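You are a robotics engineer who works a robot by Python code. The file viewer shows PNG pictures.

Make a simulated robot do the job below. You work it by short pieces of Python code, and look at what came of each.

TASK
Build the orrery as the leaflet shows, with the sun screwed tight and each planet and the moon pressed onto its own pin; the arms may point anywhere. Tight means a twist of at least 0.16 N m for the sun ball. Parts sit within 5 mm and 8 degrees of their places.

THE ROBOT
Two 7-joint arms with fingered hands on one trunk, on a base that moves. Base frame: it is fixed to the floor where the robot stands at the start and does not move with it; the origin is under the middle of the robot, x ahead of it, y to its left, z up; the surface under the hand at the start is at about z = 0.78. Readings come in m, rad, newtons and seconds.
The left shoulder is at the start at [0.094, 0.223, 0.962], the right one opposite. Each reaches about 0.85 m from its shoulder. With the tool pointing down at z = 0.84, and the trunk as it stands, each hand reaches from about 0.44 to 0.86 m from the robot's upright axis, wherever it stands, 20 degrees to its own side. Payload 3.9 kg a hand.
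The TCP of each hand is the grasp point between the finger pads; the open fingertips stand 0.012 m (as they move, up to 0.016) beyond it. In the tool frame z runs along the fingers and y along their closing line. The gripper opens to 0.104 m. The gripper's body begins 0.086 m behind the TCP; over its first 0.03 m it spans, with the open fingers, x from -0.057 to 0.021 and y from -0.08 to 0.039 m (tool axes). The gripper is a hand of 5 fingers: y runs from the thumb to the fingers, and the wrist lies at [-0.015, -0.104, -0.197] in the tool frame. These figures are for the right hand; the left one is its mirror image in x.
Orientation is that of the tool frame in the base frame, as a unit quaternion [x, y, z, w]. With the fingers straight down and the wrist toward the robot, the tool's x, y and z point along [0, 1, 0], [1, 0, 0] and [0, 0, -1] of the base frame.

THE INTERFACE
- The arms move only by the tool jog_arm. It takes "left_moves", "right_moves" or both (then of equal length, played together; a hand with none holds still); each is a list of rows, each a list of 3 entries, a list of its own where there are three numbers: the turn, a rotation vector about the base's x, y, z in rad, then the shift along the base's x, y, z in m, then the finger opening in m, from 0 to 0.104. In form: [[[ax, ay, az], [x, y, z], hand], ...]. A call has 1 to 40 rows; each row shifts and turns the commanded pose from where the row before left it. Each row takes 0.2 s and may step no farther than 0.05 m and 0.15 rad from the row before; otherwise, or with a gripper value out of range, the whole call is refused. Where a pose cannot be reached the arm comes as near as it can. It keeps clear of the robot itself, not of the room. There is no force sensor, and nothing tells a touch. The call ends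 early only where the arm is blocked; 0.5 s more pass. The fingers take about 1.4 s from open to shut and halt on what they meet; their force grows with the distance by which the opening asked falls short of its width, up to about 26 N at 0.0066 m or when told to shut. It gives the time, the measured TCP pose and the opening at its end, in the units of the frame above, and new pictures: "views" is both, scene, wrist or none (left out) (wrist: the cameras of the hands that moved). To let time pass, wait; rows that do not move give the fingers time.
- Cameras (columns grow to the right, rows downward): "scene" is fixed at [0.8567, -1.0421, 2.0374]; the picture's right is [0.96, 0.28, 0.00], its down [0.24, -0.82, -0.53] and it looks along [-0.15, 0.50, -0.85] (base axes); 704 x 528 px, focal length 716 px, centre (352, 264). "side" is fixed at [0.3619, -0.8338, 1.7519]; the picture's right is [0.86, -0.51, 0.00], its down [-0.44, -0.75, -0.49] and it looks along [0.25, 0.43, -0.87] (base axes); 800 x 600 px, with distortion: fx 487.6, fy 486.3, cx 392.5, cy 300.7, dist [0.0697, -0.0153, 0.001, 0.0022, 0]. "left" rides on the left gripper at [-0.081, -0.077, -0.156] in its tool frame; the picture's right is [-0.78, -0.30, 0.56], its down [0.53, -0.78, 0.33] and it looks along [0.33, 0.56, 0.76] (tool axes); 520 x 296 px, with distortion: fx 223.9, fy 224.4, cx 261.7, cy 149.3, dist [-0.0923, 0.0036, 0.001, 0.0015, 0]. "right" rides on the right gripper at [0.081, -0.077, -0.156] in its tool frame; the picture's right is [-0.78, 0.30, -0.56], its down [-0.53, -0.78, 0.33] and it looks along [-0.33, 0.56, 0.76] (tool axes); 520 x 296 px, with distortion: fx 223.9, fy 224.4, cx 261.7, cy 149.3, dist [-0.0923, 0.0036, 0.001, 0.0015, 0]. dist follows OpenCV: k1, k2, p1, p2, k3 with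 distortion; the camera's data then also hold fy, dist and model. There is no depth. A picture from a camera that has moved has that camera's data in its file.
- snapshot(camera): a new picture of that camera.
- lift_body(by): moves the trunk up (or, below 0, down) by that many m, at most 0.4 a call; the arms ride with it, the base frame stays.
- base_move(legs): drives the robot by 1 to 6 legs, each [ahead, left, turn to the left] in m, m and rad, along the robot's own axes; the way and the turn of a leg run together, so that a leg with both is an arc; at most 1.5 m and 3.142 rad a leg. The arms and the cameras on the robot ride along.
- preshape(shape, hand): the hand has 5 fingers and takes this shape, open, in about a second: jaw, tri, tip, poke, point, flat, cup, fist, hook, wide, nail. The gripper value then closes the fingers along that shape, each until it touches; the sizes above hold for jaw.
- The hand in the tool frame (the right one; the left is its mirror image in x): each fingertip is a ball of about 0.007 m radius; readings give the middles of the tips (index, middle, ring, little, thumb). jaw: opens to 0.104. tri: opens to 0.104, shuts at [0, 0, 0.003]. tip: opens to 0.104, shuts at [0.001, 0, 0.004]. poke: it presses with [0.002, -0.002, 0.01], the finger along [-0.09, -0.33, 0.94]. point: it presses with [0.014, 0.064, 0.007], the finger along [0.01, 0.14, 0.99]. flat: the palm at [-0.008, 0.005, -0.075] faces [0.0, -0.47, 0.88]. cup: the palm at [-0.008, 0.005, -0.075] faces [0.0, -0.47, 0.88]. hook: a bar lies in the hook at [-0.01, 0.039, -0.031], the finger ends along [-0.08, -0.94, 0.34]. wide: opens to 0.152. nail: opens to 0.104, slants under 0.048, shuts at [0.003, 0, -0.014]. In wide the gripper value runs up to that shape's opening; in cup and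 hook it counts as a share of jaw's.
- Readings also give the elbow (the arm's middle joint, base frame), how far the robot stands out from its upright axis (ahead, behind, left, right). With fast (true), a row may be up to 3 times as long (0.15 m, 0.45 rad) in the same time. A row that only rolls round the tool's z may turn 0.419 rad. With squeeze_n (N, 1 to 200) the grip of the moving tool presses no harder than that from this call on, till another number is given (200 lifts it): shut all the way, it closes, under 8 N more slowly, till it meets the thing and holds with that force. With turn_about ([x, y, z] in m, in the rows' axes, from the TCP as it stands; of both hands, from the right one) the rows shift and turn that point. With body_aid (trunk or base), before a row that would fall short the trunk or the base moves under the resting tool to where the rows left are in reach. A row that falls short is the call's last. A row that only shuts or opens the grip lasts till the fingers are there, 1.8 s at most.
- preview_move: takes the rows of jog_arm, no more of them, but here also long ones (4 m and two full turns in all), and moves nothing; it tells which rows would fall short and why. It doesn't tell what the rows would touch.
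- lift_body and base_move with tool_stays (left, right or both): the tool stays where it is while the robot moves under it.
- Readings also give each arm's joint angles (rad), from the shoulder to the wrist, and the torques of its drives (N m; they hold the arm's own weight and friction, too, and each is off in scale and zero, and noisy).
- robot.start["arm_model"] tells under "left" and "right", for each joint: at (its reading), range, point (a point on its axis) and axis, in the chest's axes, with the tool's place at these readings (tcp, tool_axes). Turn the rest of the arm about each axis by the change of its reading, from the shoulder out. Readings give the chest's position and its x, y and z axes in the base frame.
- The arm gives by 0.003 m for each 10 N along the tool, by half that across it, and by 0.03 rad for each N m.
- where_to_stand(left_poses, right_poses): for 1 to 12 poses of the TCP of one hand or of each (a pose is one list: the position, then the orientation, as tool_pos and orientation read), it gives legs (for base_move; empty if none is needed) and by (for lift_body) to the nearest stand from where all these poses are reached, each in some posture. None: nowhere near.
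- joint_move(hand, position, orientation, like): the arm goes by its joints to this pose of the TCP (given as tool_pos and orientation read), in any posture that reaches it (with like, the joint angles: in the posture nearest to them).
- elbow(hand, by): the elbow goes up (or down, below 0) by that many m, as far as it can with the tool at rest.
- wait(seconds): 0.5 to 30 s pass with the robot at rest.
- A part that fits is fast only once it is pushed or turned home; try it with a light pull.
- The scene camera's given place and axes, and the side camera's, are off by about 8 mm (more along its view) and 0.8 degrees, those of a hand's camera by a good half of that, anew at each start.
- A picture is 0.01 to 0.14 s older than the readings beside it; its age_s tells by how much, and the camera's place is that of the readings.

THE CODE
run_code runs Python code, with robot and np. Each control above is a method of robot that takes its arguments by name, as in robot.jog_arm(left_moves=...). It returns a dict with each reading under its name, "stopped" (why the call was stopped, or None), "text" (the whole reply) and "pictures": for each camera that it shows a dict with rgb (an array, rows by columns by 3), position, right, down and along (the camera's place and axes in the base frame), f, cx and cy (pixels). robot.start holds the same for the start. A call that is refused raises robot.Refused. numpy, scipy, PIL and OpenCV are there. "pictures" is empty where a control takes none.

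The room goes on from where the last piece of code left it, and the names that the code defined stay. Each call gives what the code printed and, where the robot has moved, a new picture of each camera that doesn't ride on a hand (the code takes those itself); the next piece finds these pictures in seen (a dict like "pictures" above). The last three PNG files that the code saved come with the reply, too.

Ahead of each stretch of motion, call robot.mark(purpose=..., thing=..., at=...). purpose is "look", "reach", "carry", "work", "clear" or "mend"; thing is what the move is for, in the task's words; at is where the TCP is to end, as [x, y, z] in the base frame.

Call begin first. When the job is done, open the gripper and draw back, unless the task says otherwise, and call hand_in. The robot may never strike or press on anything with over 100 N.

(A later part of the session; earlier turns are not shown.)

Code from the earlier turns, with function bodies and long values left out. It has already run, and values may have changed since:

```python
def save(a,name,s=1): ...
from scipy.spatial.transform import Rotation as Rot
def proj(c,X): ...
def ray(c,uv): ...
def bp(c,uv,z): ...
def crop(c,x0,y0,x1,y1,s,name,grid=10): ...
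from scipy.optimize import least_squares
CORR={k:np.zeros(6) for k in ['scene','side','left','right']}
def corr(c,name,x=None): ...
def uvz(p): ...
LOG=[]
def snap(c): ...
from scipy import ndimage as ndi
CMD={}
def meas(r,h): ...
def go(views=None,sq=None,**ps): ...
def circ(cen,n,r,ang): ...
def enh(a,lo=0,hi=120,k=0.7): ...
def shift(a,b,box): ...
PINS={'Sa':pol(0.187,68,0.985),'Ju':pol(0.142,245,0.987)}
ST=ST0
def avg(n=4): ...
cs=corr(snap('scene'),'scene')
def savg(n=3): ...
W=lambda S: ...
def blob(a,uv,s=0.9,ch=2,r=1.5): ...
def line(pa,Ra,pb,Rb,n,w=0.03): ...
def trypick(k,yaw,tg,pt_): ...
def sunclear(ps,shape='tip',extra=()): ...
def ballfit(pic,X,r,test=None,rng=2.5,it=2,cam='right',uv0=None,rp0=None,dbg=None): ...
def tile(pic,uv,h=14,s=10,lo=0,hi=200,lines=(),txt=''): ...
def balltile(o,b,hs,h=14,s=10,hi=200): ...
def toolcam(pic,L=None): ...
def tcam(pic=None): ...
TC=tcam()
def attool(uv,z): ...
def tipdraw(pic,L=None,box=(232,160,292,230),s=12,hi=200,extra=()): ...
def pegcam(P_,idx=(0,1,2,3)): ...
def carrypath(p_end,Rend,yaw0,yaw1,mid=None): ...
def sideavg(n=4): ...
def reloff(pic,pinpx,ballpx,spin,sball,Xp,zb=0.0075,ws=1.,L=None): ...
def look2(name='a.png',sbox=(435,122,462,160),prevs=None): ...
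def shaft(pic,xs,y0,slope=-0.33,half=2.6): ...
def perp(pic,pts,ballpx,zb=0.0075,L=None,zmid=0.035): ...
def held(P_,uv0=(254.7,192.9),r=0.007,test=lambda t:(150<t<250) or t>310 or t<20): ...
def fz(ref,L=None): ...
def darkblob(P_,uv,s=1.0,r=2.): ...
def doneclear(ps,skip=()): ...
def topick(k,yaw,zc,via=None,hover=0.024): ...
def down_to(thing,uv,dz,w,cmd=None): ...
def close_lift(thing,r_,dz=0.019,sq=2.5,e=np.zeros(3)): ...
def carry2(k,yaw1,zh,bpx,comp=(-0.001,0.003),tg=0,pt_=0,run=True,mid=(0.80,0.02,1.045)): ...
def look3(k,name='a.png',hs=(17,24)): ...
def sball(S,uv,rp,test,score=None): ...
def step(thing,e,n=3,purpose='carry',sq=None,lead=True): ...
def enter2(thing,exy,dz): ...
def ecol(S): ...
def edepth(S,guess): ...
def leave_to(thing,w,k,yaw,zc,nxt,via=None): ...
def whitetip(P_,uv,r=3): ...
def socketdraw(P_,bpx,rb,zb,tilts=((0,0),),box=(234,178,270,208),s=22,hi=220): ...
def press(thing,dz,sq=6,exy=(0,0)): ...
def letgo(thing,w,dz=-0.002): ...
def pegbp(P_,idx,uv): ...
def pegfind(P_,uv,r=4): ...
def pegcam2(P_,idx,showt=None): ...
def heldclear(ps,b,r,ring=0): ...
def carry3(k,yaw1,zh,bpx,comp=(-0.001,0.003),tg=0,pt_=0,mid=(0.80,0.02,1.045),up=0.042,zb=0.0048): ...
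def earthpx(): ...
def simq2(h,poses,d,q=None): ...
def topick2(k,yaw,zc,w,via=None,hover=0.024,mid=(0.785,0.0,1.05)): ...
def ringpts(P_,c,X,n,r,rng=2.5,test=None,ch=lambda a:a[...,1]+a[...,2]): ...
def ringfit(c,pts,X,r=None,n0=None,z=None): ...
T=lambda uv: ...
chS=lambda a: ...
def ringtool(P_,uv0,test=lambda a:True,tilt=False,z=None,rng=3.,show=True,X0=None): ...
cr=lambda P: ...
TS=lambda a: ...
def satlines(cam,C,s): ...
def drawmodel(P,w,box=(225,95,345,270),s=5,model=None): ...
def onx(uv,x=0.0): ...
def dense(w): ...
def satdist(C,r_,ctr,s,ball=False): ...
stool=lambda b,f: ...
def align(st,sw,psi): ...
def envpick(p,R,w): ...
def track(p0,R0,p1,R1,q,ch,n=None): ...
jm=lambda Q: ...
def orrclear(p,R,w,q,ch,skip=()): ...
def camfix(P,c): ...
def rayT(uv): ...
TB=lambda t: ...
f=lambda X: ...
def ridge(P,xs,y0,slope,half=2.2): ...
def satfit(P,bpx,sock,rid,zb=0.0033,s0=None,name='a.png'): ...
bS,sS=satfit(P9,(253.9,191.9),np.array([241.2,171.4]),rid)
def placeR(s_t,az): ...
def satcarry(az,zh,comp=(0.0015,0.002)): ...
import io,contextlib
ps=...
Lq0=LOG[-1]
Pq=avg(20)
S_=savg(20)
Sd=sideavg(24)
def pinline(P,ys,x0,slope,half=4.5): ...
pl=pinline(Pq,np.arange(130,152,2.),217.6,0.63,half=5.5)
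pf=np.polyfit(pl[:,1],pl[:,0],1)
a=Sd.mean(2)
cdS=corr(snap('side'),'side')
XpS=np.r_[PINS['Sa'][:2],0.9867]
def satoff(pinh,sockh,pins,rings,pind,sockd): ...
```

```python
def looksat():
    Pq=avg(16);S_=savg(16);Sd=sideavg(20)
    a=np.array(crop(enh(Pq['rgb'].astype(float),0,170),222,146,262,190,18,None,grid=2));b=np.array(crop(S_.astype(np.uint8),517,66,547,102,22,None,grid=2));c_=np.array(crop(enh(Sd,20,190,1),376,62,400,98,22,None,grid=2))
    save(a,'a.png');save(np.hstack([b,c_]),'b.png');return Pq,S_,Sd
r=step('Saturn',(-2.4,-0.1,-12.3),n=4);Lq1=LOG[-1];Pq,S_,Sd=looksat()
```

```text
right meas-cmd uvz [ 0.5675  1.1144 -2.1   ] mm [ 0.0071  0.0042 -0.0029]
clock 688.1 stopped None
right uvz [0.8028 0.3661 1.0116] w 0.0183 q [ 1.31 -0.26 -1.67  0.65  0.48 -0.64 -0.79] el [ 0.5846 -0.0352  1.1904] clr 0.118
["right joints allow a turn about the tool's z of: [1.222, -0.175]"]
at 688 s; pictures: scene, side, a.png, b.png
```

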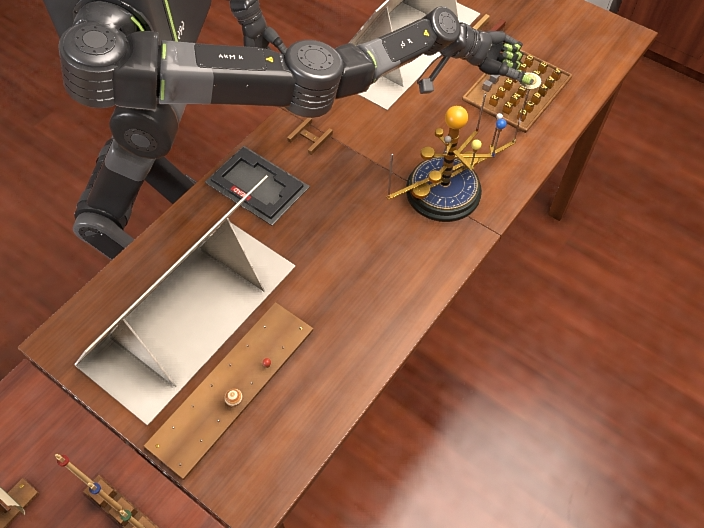

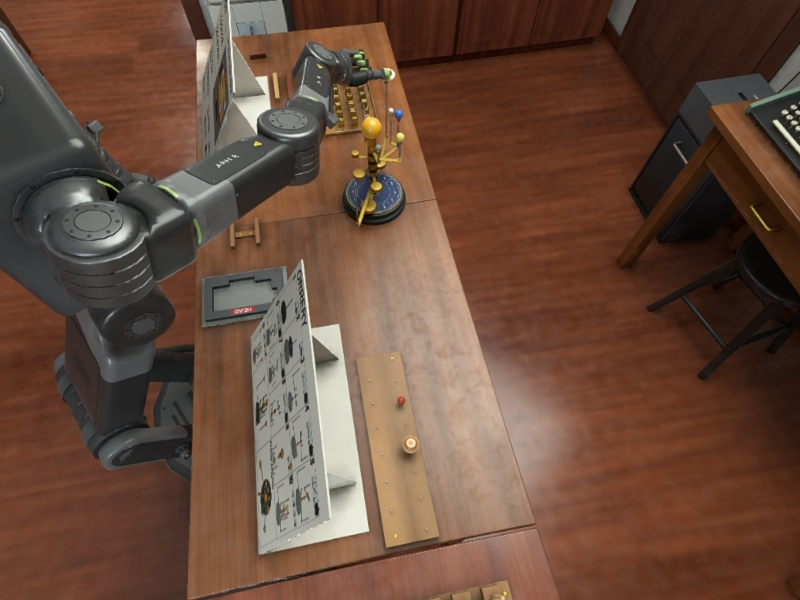

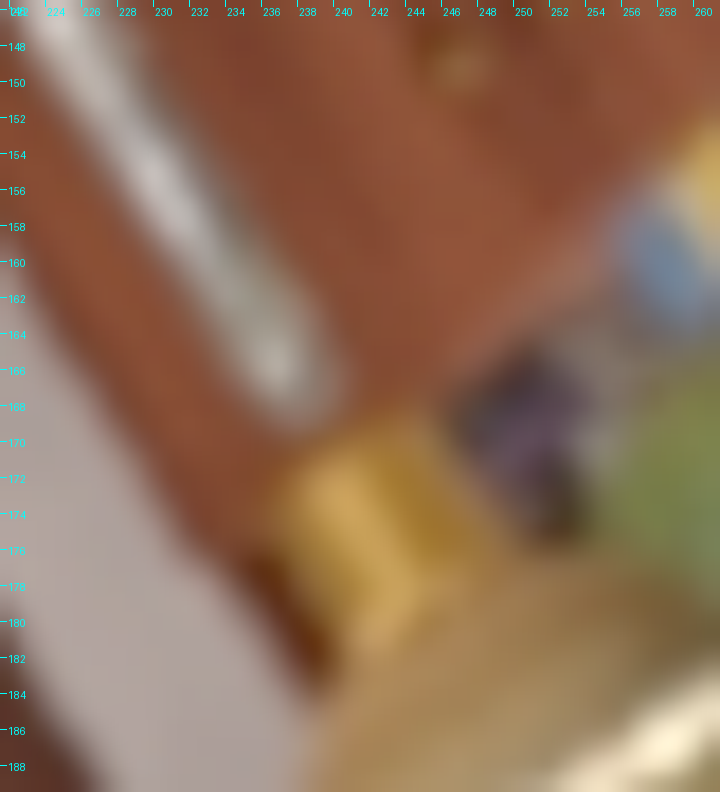

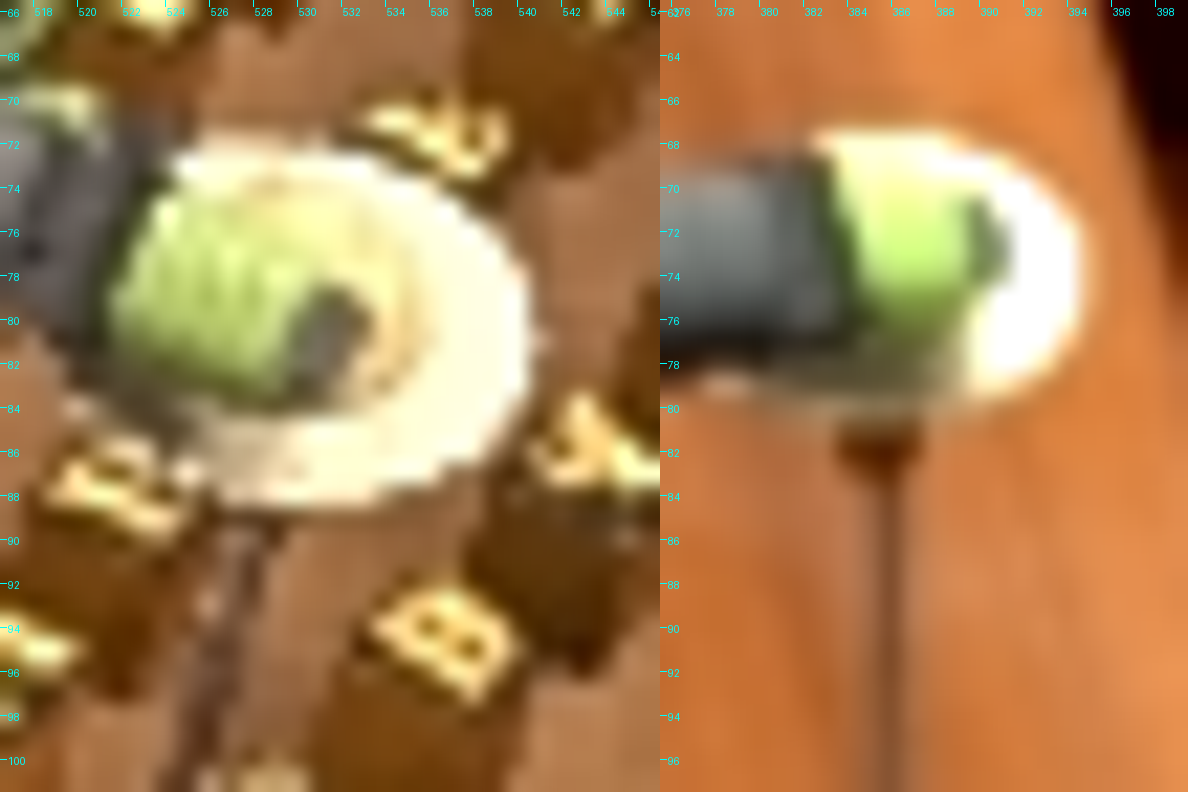

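```python
pl=pinline(Pq,np.arange(146,166,2.),225.0,0.63,half=5.5);pf=np.polyfit(pl[:,1],pl[:,0],1);xt=np.polyval(pf,168.8);print(pf,xt)
print(Sd[81:84,381:391,2].round(0))
e=satoff(np.array([xt,168.8]),(241.0,171.4),np.array([527.7,89.0]),(529.7,80.4),np.array([385.8,83.2]),(385.5,81.8))
```

```text
[  0.6436 130.5749] 239.21493859786227
[[67. 72. 75. 49. 45. 43. 44. 77. 73. 68.]
 [62. 64. 65. 28. 18. 15. 32. 69. 67. 65.]
 [62. 64. 68. 50. 32. 25. 57. 70. 66. 64.]]
e uvz [-0.7 -0.6  3. ] res [-0.2 -0.1  0.1 -0.1  0.2  1. ] sd [0.5 0.4 0.3]
at 688 s; pictures: none, as the robot has not moved
```

```python
r=enter2('Saturn',(0.4,0.2),10.5);Lq2=LOG[-1];print(fz([Lq0,Lq1]),ST['right_fingertips'][0],ST['right_fingertips'][4]);Pq2,S2,Sd2=looksat()
save(tipdraw(Pq2,Lq2,box=(205,130,290,215),s=11,hi=230,extra=satlines(TC,bS,sS)),'c.png')
```

```text
right meas-cmd uvz [ 1.8655  3.5557 -0.8   ] mm [ 0.008   0.002  -0.0051]
clock 689.7 stopped None
right uvz [0.8044 0.3687 1.0024] w 0.0183 q [ 1.3  -0.28 -1.68  0.61  0.47 -0.61 -0.79] el [ 0.5766 -0.0345  1.1884] clr 0.116
["right joints allow a turn about the tool's z of: [1.222, -0.175]"]
[0.4 0.6 2. ] [0.0008, 0.0155, 0.0039] [-0.0004, -0.0201, 0.0025]
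at 690 s; pictures: scene, side, a.png, b.png, c.png
```

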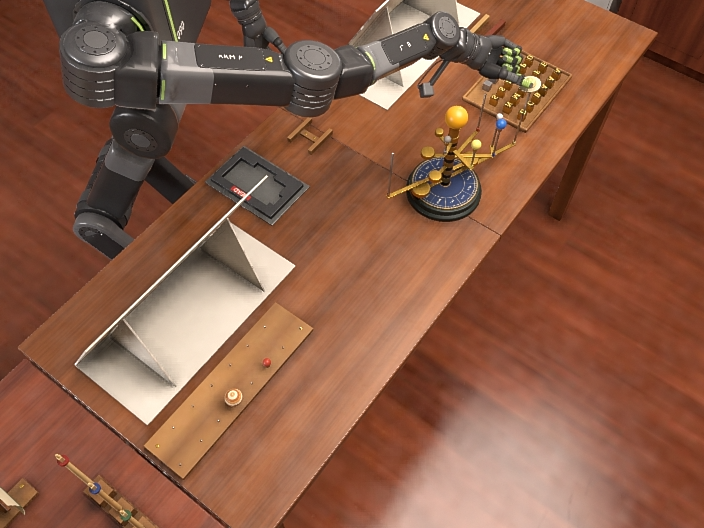

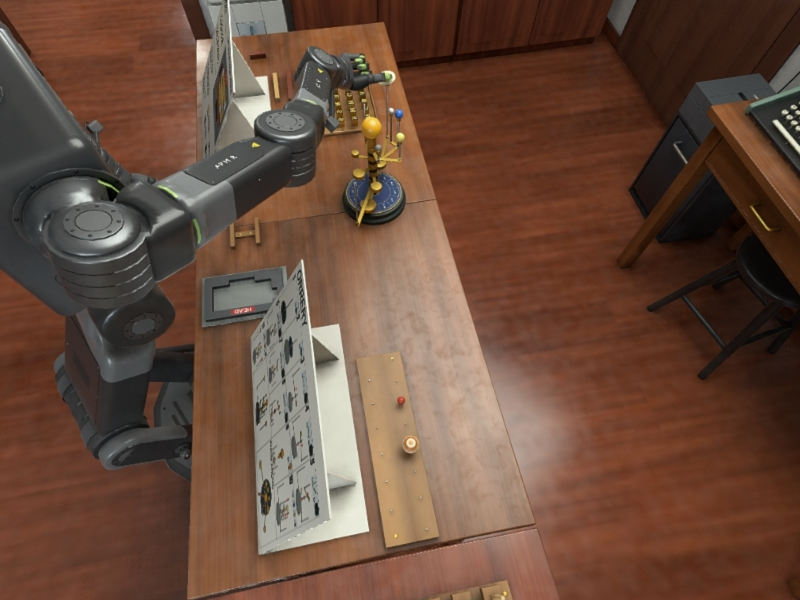

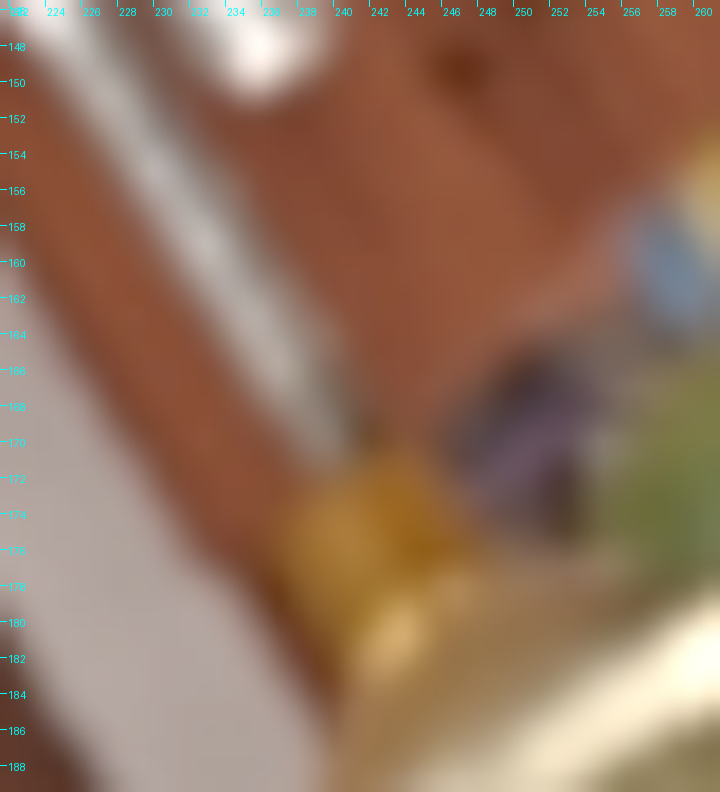

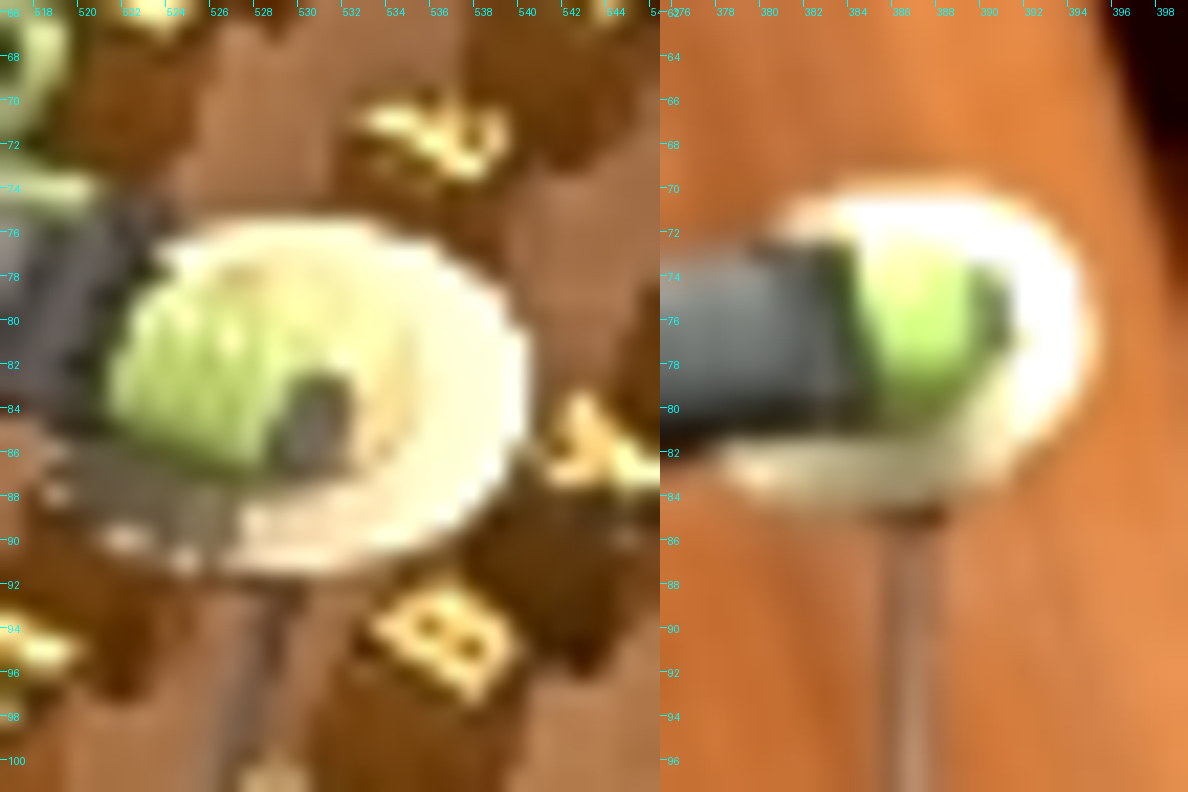

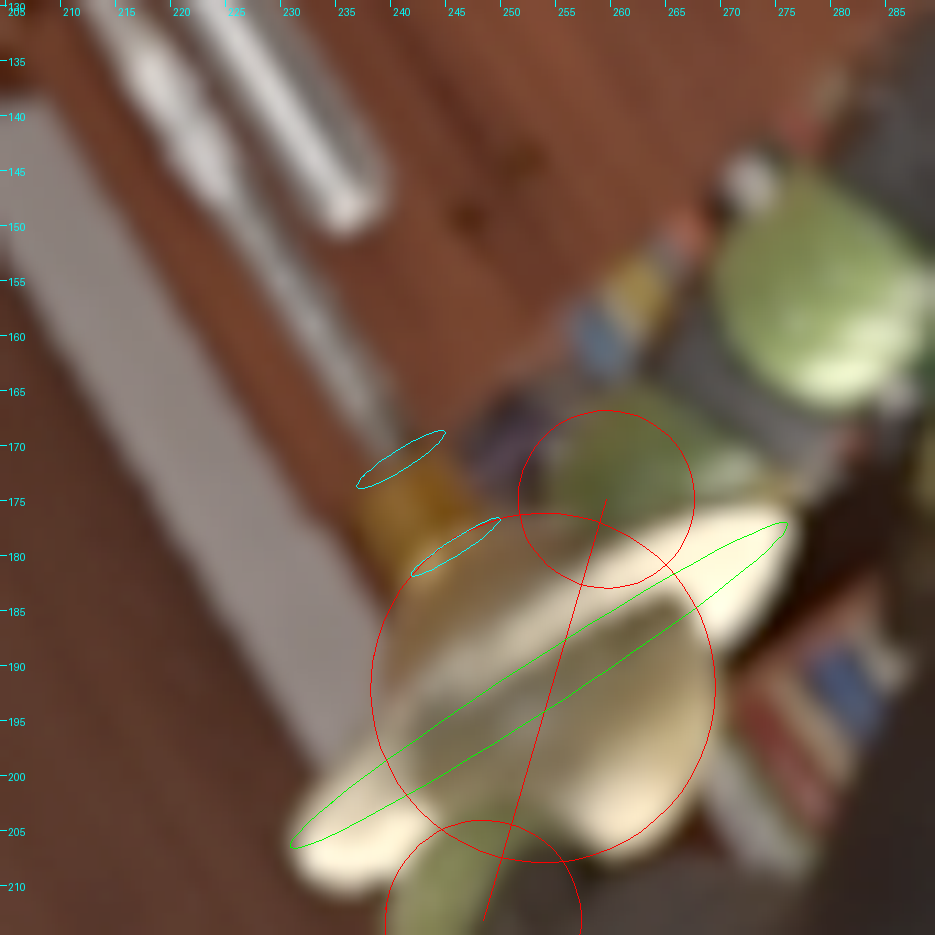

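```python
c_=corr(Pq2,'right');foot=np.r_[PINS['Sa'][:2],0.832];print(proj(c_,foot))
bx=(140,25,215,100)
save(np.hstack([np.array(crop(enh(P['rgb'].astype(float),0,230),*bx,10,None,grid=5)) for P in (Pq,Pq2)]),'a.png')
save(np.vstack([np.hstack([np.array(crop(enh(X,20,220),440,90,540,170,7,None,grid=10)) for X in (S_,S2)]),np.hstack([np.array(crop(enh(X,20,220),340,90,440,170,7,None,grid=10)) for X in (Sd,Sd2)])]),'b.png')
W_=lambda a:dict(rgb=a)
print('scene: sun',shift(W_(S_),W_(S2),(444,104,470,130)),'earth',shift(W_(S_),W_(S2),(494,117,508,131)),'Sa foot',shift(W_(S_),W_(S2),(505,136,520,150)),'base',shift(W_(S_),W_(S2),(410,195,480,222)))
print('side: sun',shift(W_(Sd),W_(Sd2),(360,115,384,139)),'Sa foot',shift(W_(Sd),W_(Sd2),(382,130,392,145)))
```

```text
[[164.1155  53.0523]]
scene: sun [-0.0116  0.002 ] earth [0.105  0.1586] Sa foot [-0.3275  1.8732] base [ 0.01   -0.0425]
side: sun [0.0634 0.0089] Sa foot [0.3953 0.3322]
at 690 s; pictures: a.png, b.png
```

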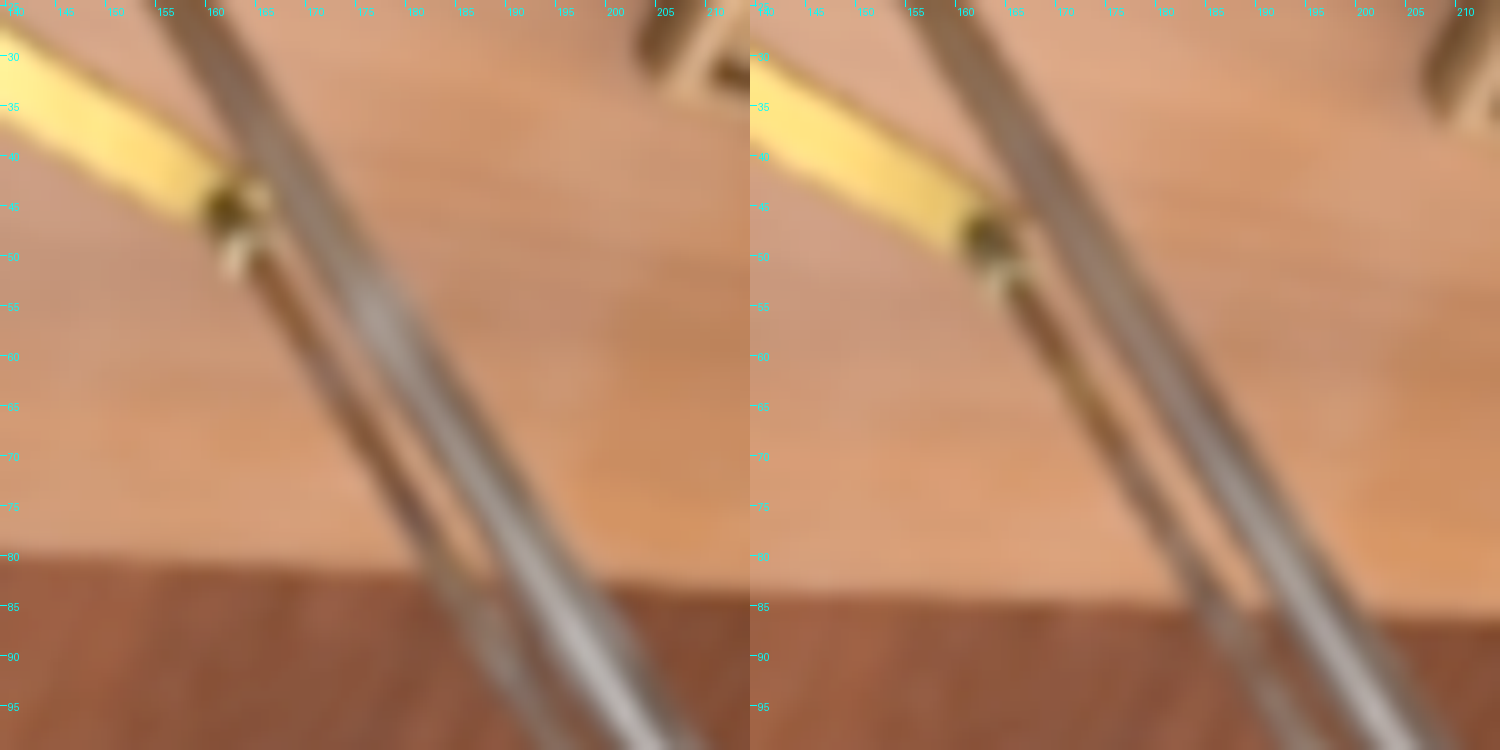

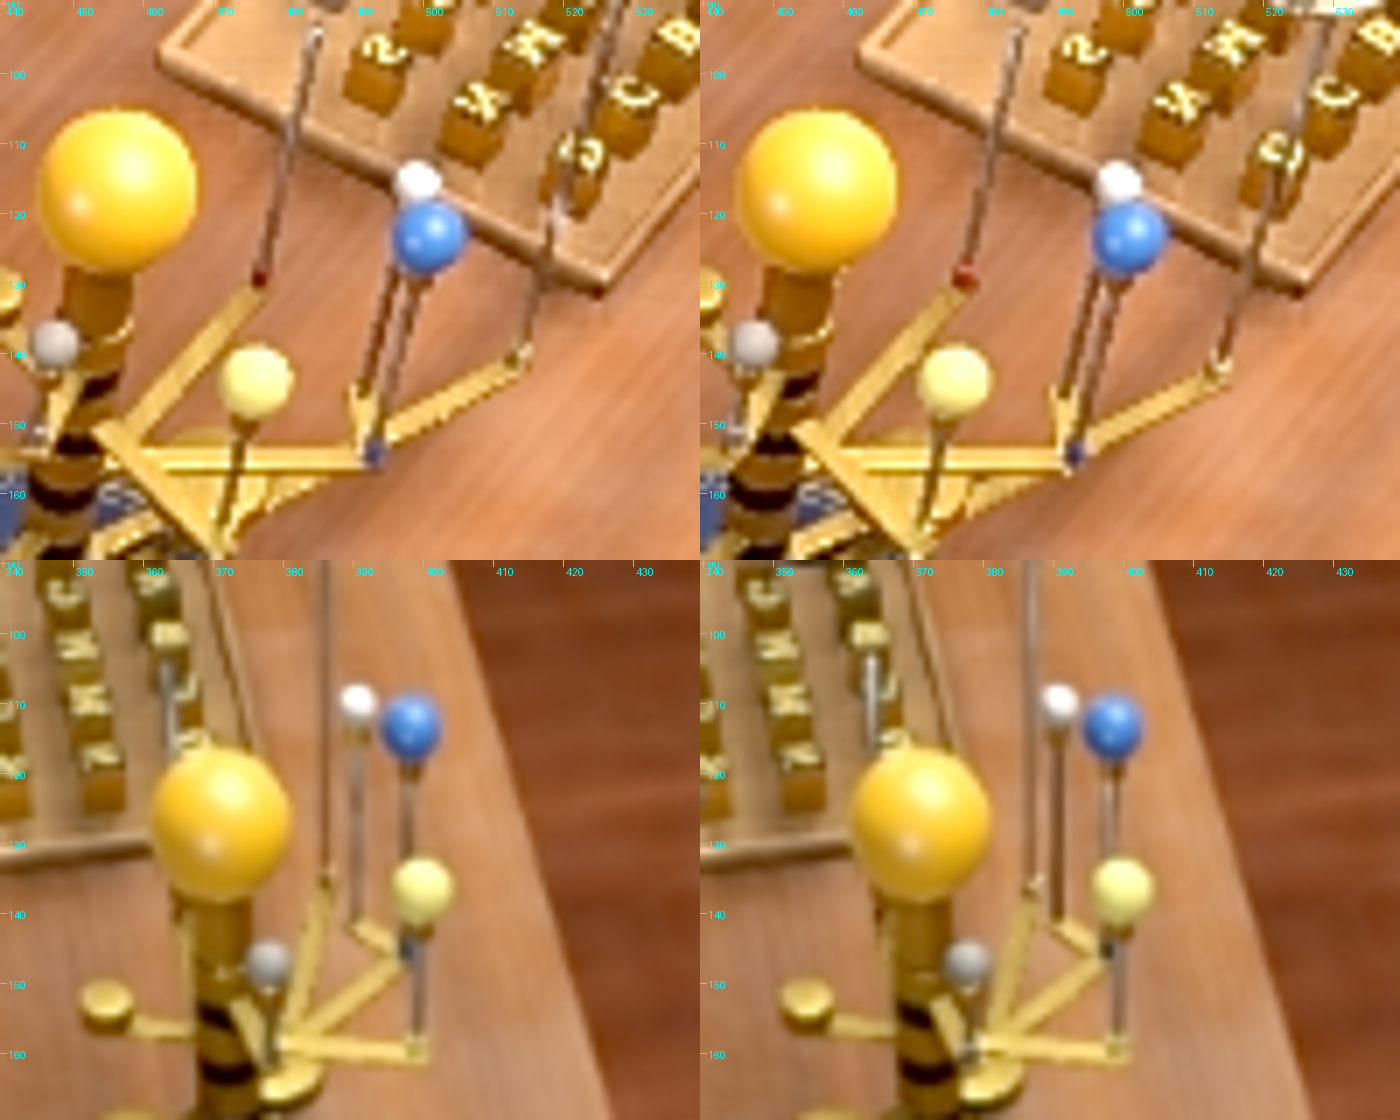

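```python
r=step('Saturn',(1.7,1.9,1.6),n=3,purpose='mend');Lq3=LOG[-1];print(fz([Lq0,Lq1]),ST['right_fingertips'][0],ST['right_fingertips'][4]);Pq3,S3,Sd3=looksat()
save(tipdraw(Pq3,Lq3,box=(205,130,290,215),s=11,hi=230,extra=satlines(TC,bS,sS)),'c.png')
def foot(S,D): print('Sa foot scene',shift(W_(S_),W_(S),(505,136,520,150)),'side',shift(W_(Sd),W_(D),(382,130,389,142)))
foot(S3,Sd3)
```

```text
right meas-cmd uvz [ 0.9768  2.0579 -2.8   ] mm [ 0.0062  0.0058 -0.0065]
clock 690.4 stopped None
right uvz [0.8053 0.3691 1.002 ] w 0.0183 q [ 1.3  -0.29 -1.68  0.58  0.49 -0.6  -0.81] el [ 0.5724 -0.031   1.1861] clr 0.118
["right joints allow a turn about the tool's z of: [1.222, -0.175]"]
[0.3 0.9 0.2] [0.0013, 0.0145, 0.0038] [-0.0004, -0.0201, 0.0025]
Sa foot scene [-0.3077  2.0128] side [0.6327 1.6955]
at 690 s; pictures: scene, side, a.png, b.png, c.png
```

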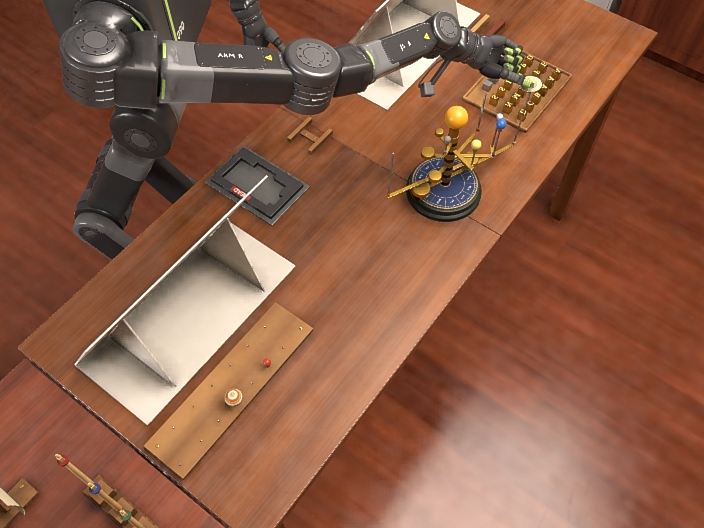

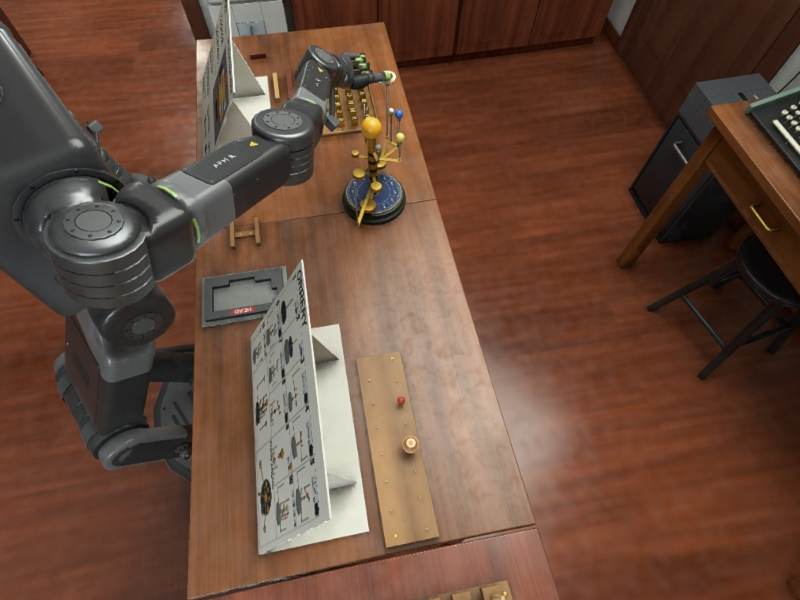

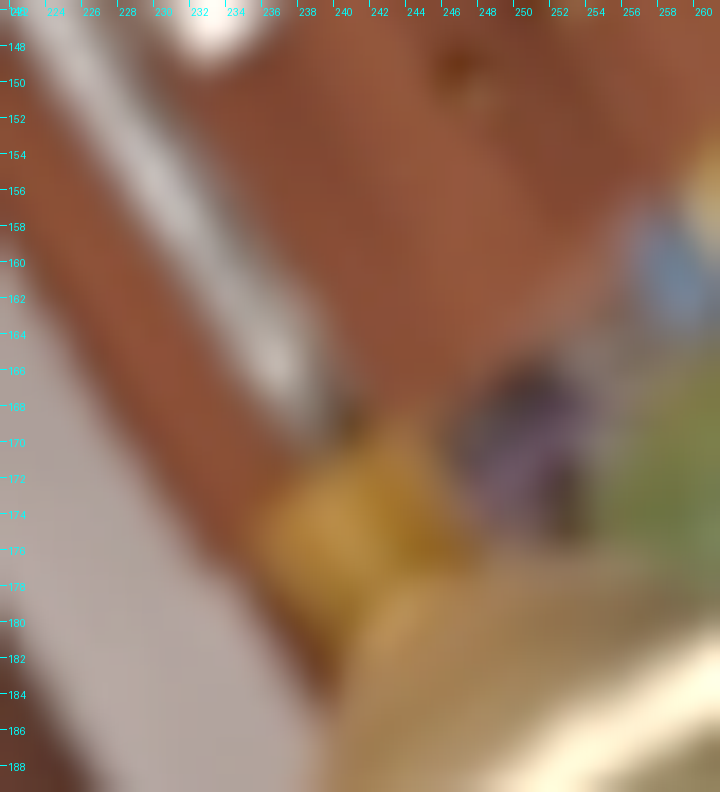

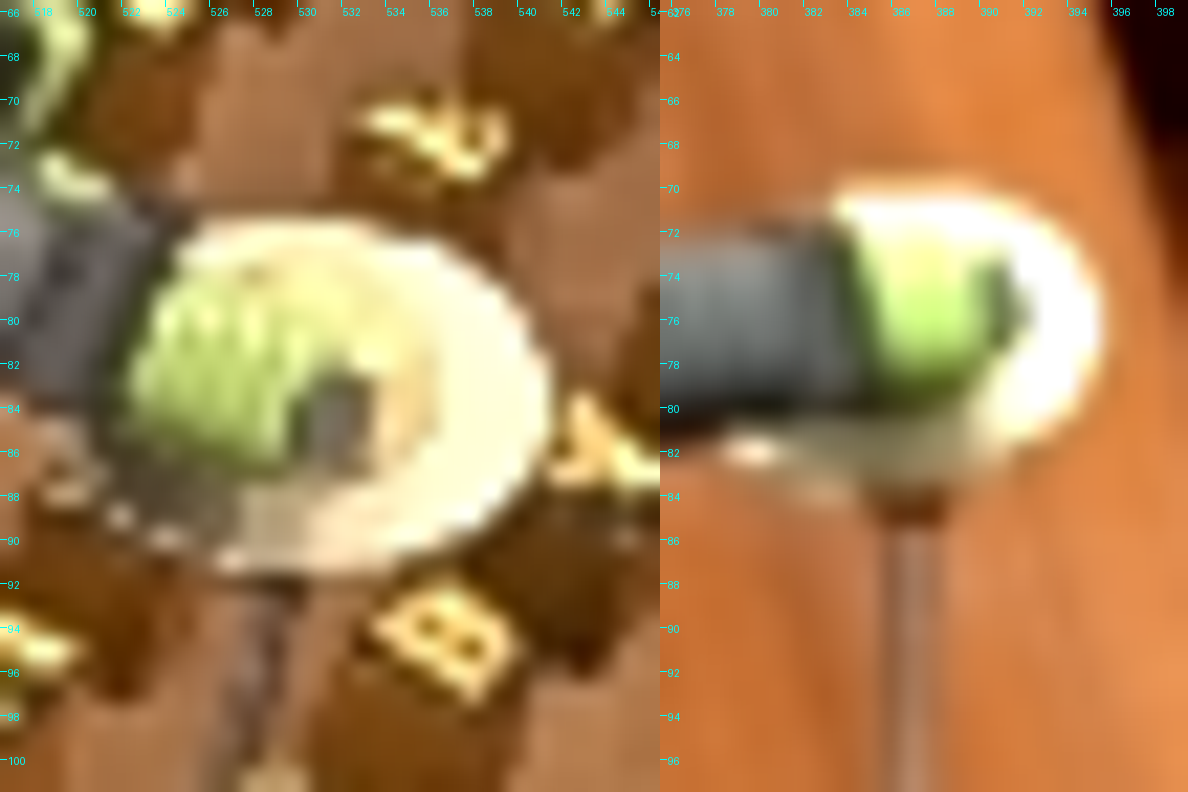

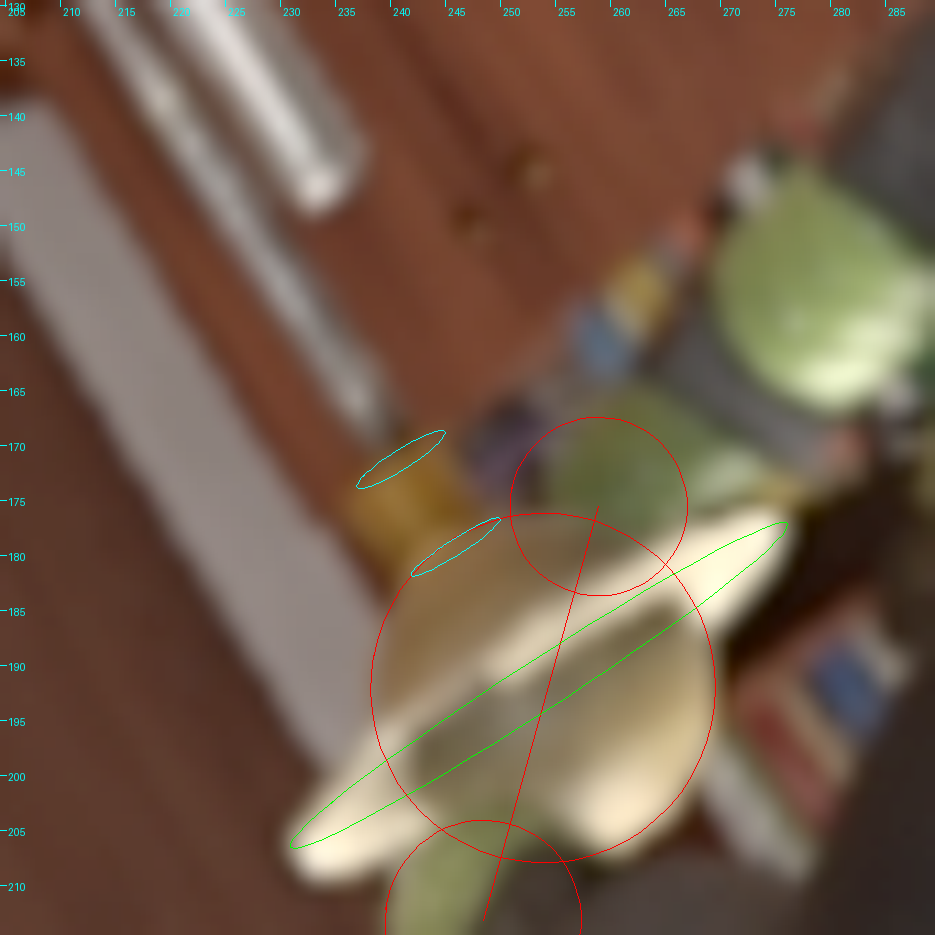

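```python
def ringedge(A_,cam,X,n,test,rng=2.0,ch=lambda a:a[...,2]):
    a=ndi.gaussian_filter(ch(A_),.3);ctr=proj(cam,X)[0];out=[]
    for q_ in proj(cam,circ(X,n,0.0221,np.linspace(0,2*np.pi,72,endpoint=False))):
        d=(q_-ctr)/np.linalg.norm(q_-ctr);ang=np.degrees(np.arctan2(d[1],d[0]))%360
        if not test(ang): continue
        s=np.linspace(-rng,rng,81);v=ndi.map_coordinates(a,[q_[1]+s*d[1],q_[0]+s*d[0]],order=3);i=np.argmin(np.gradient(v))
        if 0<i<80: out.append(q_+s[i]*d)
    return np.array(out)
def ringctr(A_,cam,uv0,n,test,z=1.005):
    X=bp(cam,np.array(uv0,float),z)
    for it in range(2):
        pts=ringedge(A_,cam,X,n,test)
        def f(x):
            Xc=bp(cam,x[:2],z);D=np.array([np.array(ray(cam,q_)).ravel() for q_ in pts]);o=cam['position'];E=proj(cam,circ(Xc,n,0.0221,np.linspace(0,2*np.pi,720)))
            d=np.linalg.norm(pts[:,None]-E[None],axis=2);i=d.argmin(1);T_=np.gradient(E,axis=0);N=np.c_[T_[:,1],-T_[:,0]];N/=np.linalg.norm(N,axis=1)[:,None];N*=np.sign(((E-x[:2])*N).sum(1))[:,None]
            return np.r_[((pts-E[i])*N[i]).sum(1)-x[2],(x[2]-.3)*2]
        s_=least_squares(f,[*proj(cam,X)[0],.3],loss='cauchy',f_scale=.2,diff_step=None);X=bp(cam,s_.x[:2],z)
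    print('ring px',s_.x.round(2),len(pts),np.median(np.abs(s_.fun)).round(2));return s_.x[:2]
def vridge(A_,ys,x0,slope,half=3,ch=lambda a:a[...,0]):
    a=ch(A_);o_=[]
    for y in ys:
        xx=x0+slope*(y-ys[0])+np.linspace(-half,half,61);v=ndi.map_coordinates(a,[np.full_like(xx,y),xx],order=1);v=np.linspace(v[:4].mean(),v[-4:].mean(),61)-v;w=np.clip(v-.25*v.max(),0,None);o_.append(((w*xx).sum()/w.sum(),y))
    return np.array(o_)
def handring(P,s0,b0=None):
    b=bS if b0 is None else b0;s=s0
    for it in range(3):
        pts=ringpts(P,TC,b,s,0.0228,rng=2.2,test=lambda a:(118<a<165) or (305<a<350),ch=lambda a:a[...,1]);e1=np.cross(s,[0,0,1.]);e1/=np.linalg.norm(e1);e2=np.cross(s,e1)
        un=lambda x:(s+x[0]*e1+x[1]*e2)/np.linalg.norm(s+x[0]*e1+x[1]*e2);ctr=proj(TC,b)[0]
        def f(x):
            E=proj(TC,circ(b,un(x),0.0221,np.linspace(0,2*np.pi,1440)))+x[3:5];d=np.linalg.norm(pts[:,None]-E[None],axis=2);i=d.argmin(1);T_=np.gradient(E,axis=0);N=np.c_[T_[:,1],-T_[:,0]];N/=np.linalg.norm(N,axis=1)[:,None];N*=np.sign(((E-ctr)*N).sum(1))[:,None]
            return np.r_[((pts-E[i])*N[i]).sum(1)-x[2],(x[2]-1.2)*.5,x[3:5]*.3]
        s_=least_squares(f,[0,0,1.2,0,0],loss='soft_l1',f_scale=.3,x_scale=[.01,.01,.3,.3,.3]);s=un(s_.x)
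    print('s',s.round(3),'world',uvz(CMD['right'][1]@s).round(3),s_.x[2:].round(2),len(pts),np.median(np.abs(s_.fun)).round(2));return s
ry=lambda a:Rot.from_rotvec([0,np.radians(a),0]).as_matrix()
s1_=handring(Pq,sS);s2_=handring(Pq2,ry(-14)@sS);s3_=handring(Pq3,ry(-8)@sS)
Rc=CMD['right'][1]
for nm,S,D,s,u1,u2 in (('before',S_,Sd,s1_,(529.7,80.4),(385.9,73.9)),('1',S2,Sd2,s2_,(529.4,83.4),(386.3,77.2)),('2',S3,Sd3,s3_,(530.3,83.3),(386.7,76.7))):
    print(nm);a=ringctr(S,cs,u1,Rc@s,lambda t:t<120 or t>245);b=ringctr(D,cdS,u2,Rc@s,lambda t:t<75 or t>255 or 110<t<140)
    Xr=bp(cs,a,1.005);ma=proj(cs,Xr+Rc@s*0.0205)[0];Xr=bp(cdS,b,1.005);mb=proj(cdS,Xr+Rc@s*0.0205)[0]
    ps_=vridge(S,np.arange(93.,100),527.0 if nm=='before' else 528.7,-.27,half=2.6);pd_=vridge(D,np.arange(87.,106),385.8 if nm=='before' else 387,0)
    xs=(ps_[:,0]+(ps_[:,1]-ma[1])*.27).mean();xd=np.polyval(np.polyfit(pd_[:,1],pd_[:,0],1),mb[1])
    print('   mouth',ma.round(2),mb.round(2),'pin x',xs.round(2),xd.round(2),'mouth-pin px',(ma[0]-xs).round(2),(mb[0]-xd).round(2))
```

```text
s [0.787 0.588 0.188] world [-0.004 -0.009 -1.   ] [ 0.23 -0.16 -0.02] 37 0.18
s [0.675 0.629 0.386] world [ 0.176  0.135 -0.975] [0.03 0.54 0.89] 29 0.22
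s [0.697 0.625 0.352] world [ 0.144  0.111 -0.983] [-0.13 -0.03  0.71] 36 0.21
before
ring px [529.16  80.01   0.48] 44 0.12
ring px [384.53  74.1    0.76] 41 0.09
   mouth [526.93  87.57] [384.57  82.  ] pin x 528.79 385.92 mouth-pin px -1.87 -1.35
1
ring px [529.16  83.63  -0.02] 44 0.11
ring px [385.77  77.45  -0.23] 42 0.1
   mouth [529.31  90.94] [387.09  84.15] pin x 529.75 386.82 mouth-pin px -0.44 0.27
2
ring px [530.07  83.62  -0.07] 44 0.17
ring px [386.44  77.07  -0.48] 42 0.07
   mouth [529.78  91.  ] [387.51  84.01] pin x 529.89 386.79 mouth-pin px -0.11 0.72
at 690 s; pictures: none, as the robot has not moved
```

```python
r=step('Saturn',(2.4,2.4,0),n=4,purpose='work',lead=False);Lq4=LOG[-1];print(fz([Lq0,Lq1]),ST['right_fingertips'][0],ST['right_fingertips'][4]);Pq4,S4,Sd4=looksat()
save(tipdraw(Pq4,Lq4,box=(205,130,290,215),s=11,hi=230,extra=satlines(TC,bS,sS)),'c.png');foot(S4,Sd4);s4_=handring(Pq4,sS)
```

```text
right meas-cmd uvz [ 1.2399  2.864  -2.2   ] mm [ 0.005   0.0049 -0.0076]
clock 691.6 stopped None
right uvz [0.8079 0.3723 1.0026] w 0.0171 q [ 1.3  -0.31 -1.67  0.53  0.51 -0.58 -0.84] el [ 0.5692 -0.0271  1.189 ] clr 0.121
["right joints allow a turn about the tool's z of: [1.047, -0.175]"]
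[ 0.6  0.4 -0.5] [-0.0003, 0.0129, 0.004] [-0.0006, -0.0198, 0.0033]
Sa foot scene [0.605  1.0698] side [1.2333 0.3188]
s [0.801 0.579 0.154] world [-0.033 -0.033 -0.999] [ 0.32 -1.12  0.72] 34 0.11
at 692 s; pictures: scene, side, a.png, b.png, c.png
```

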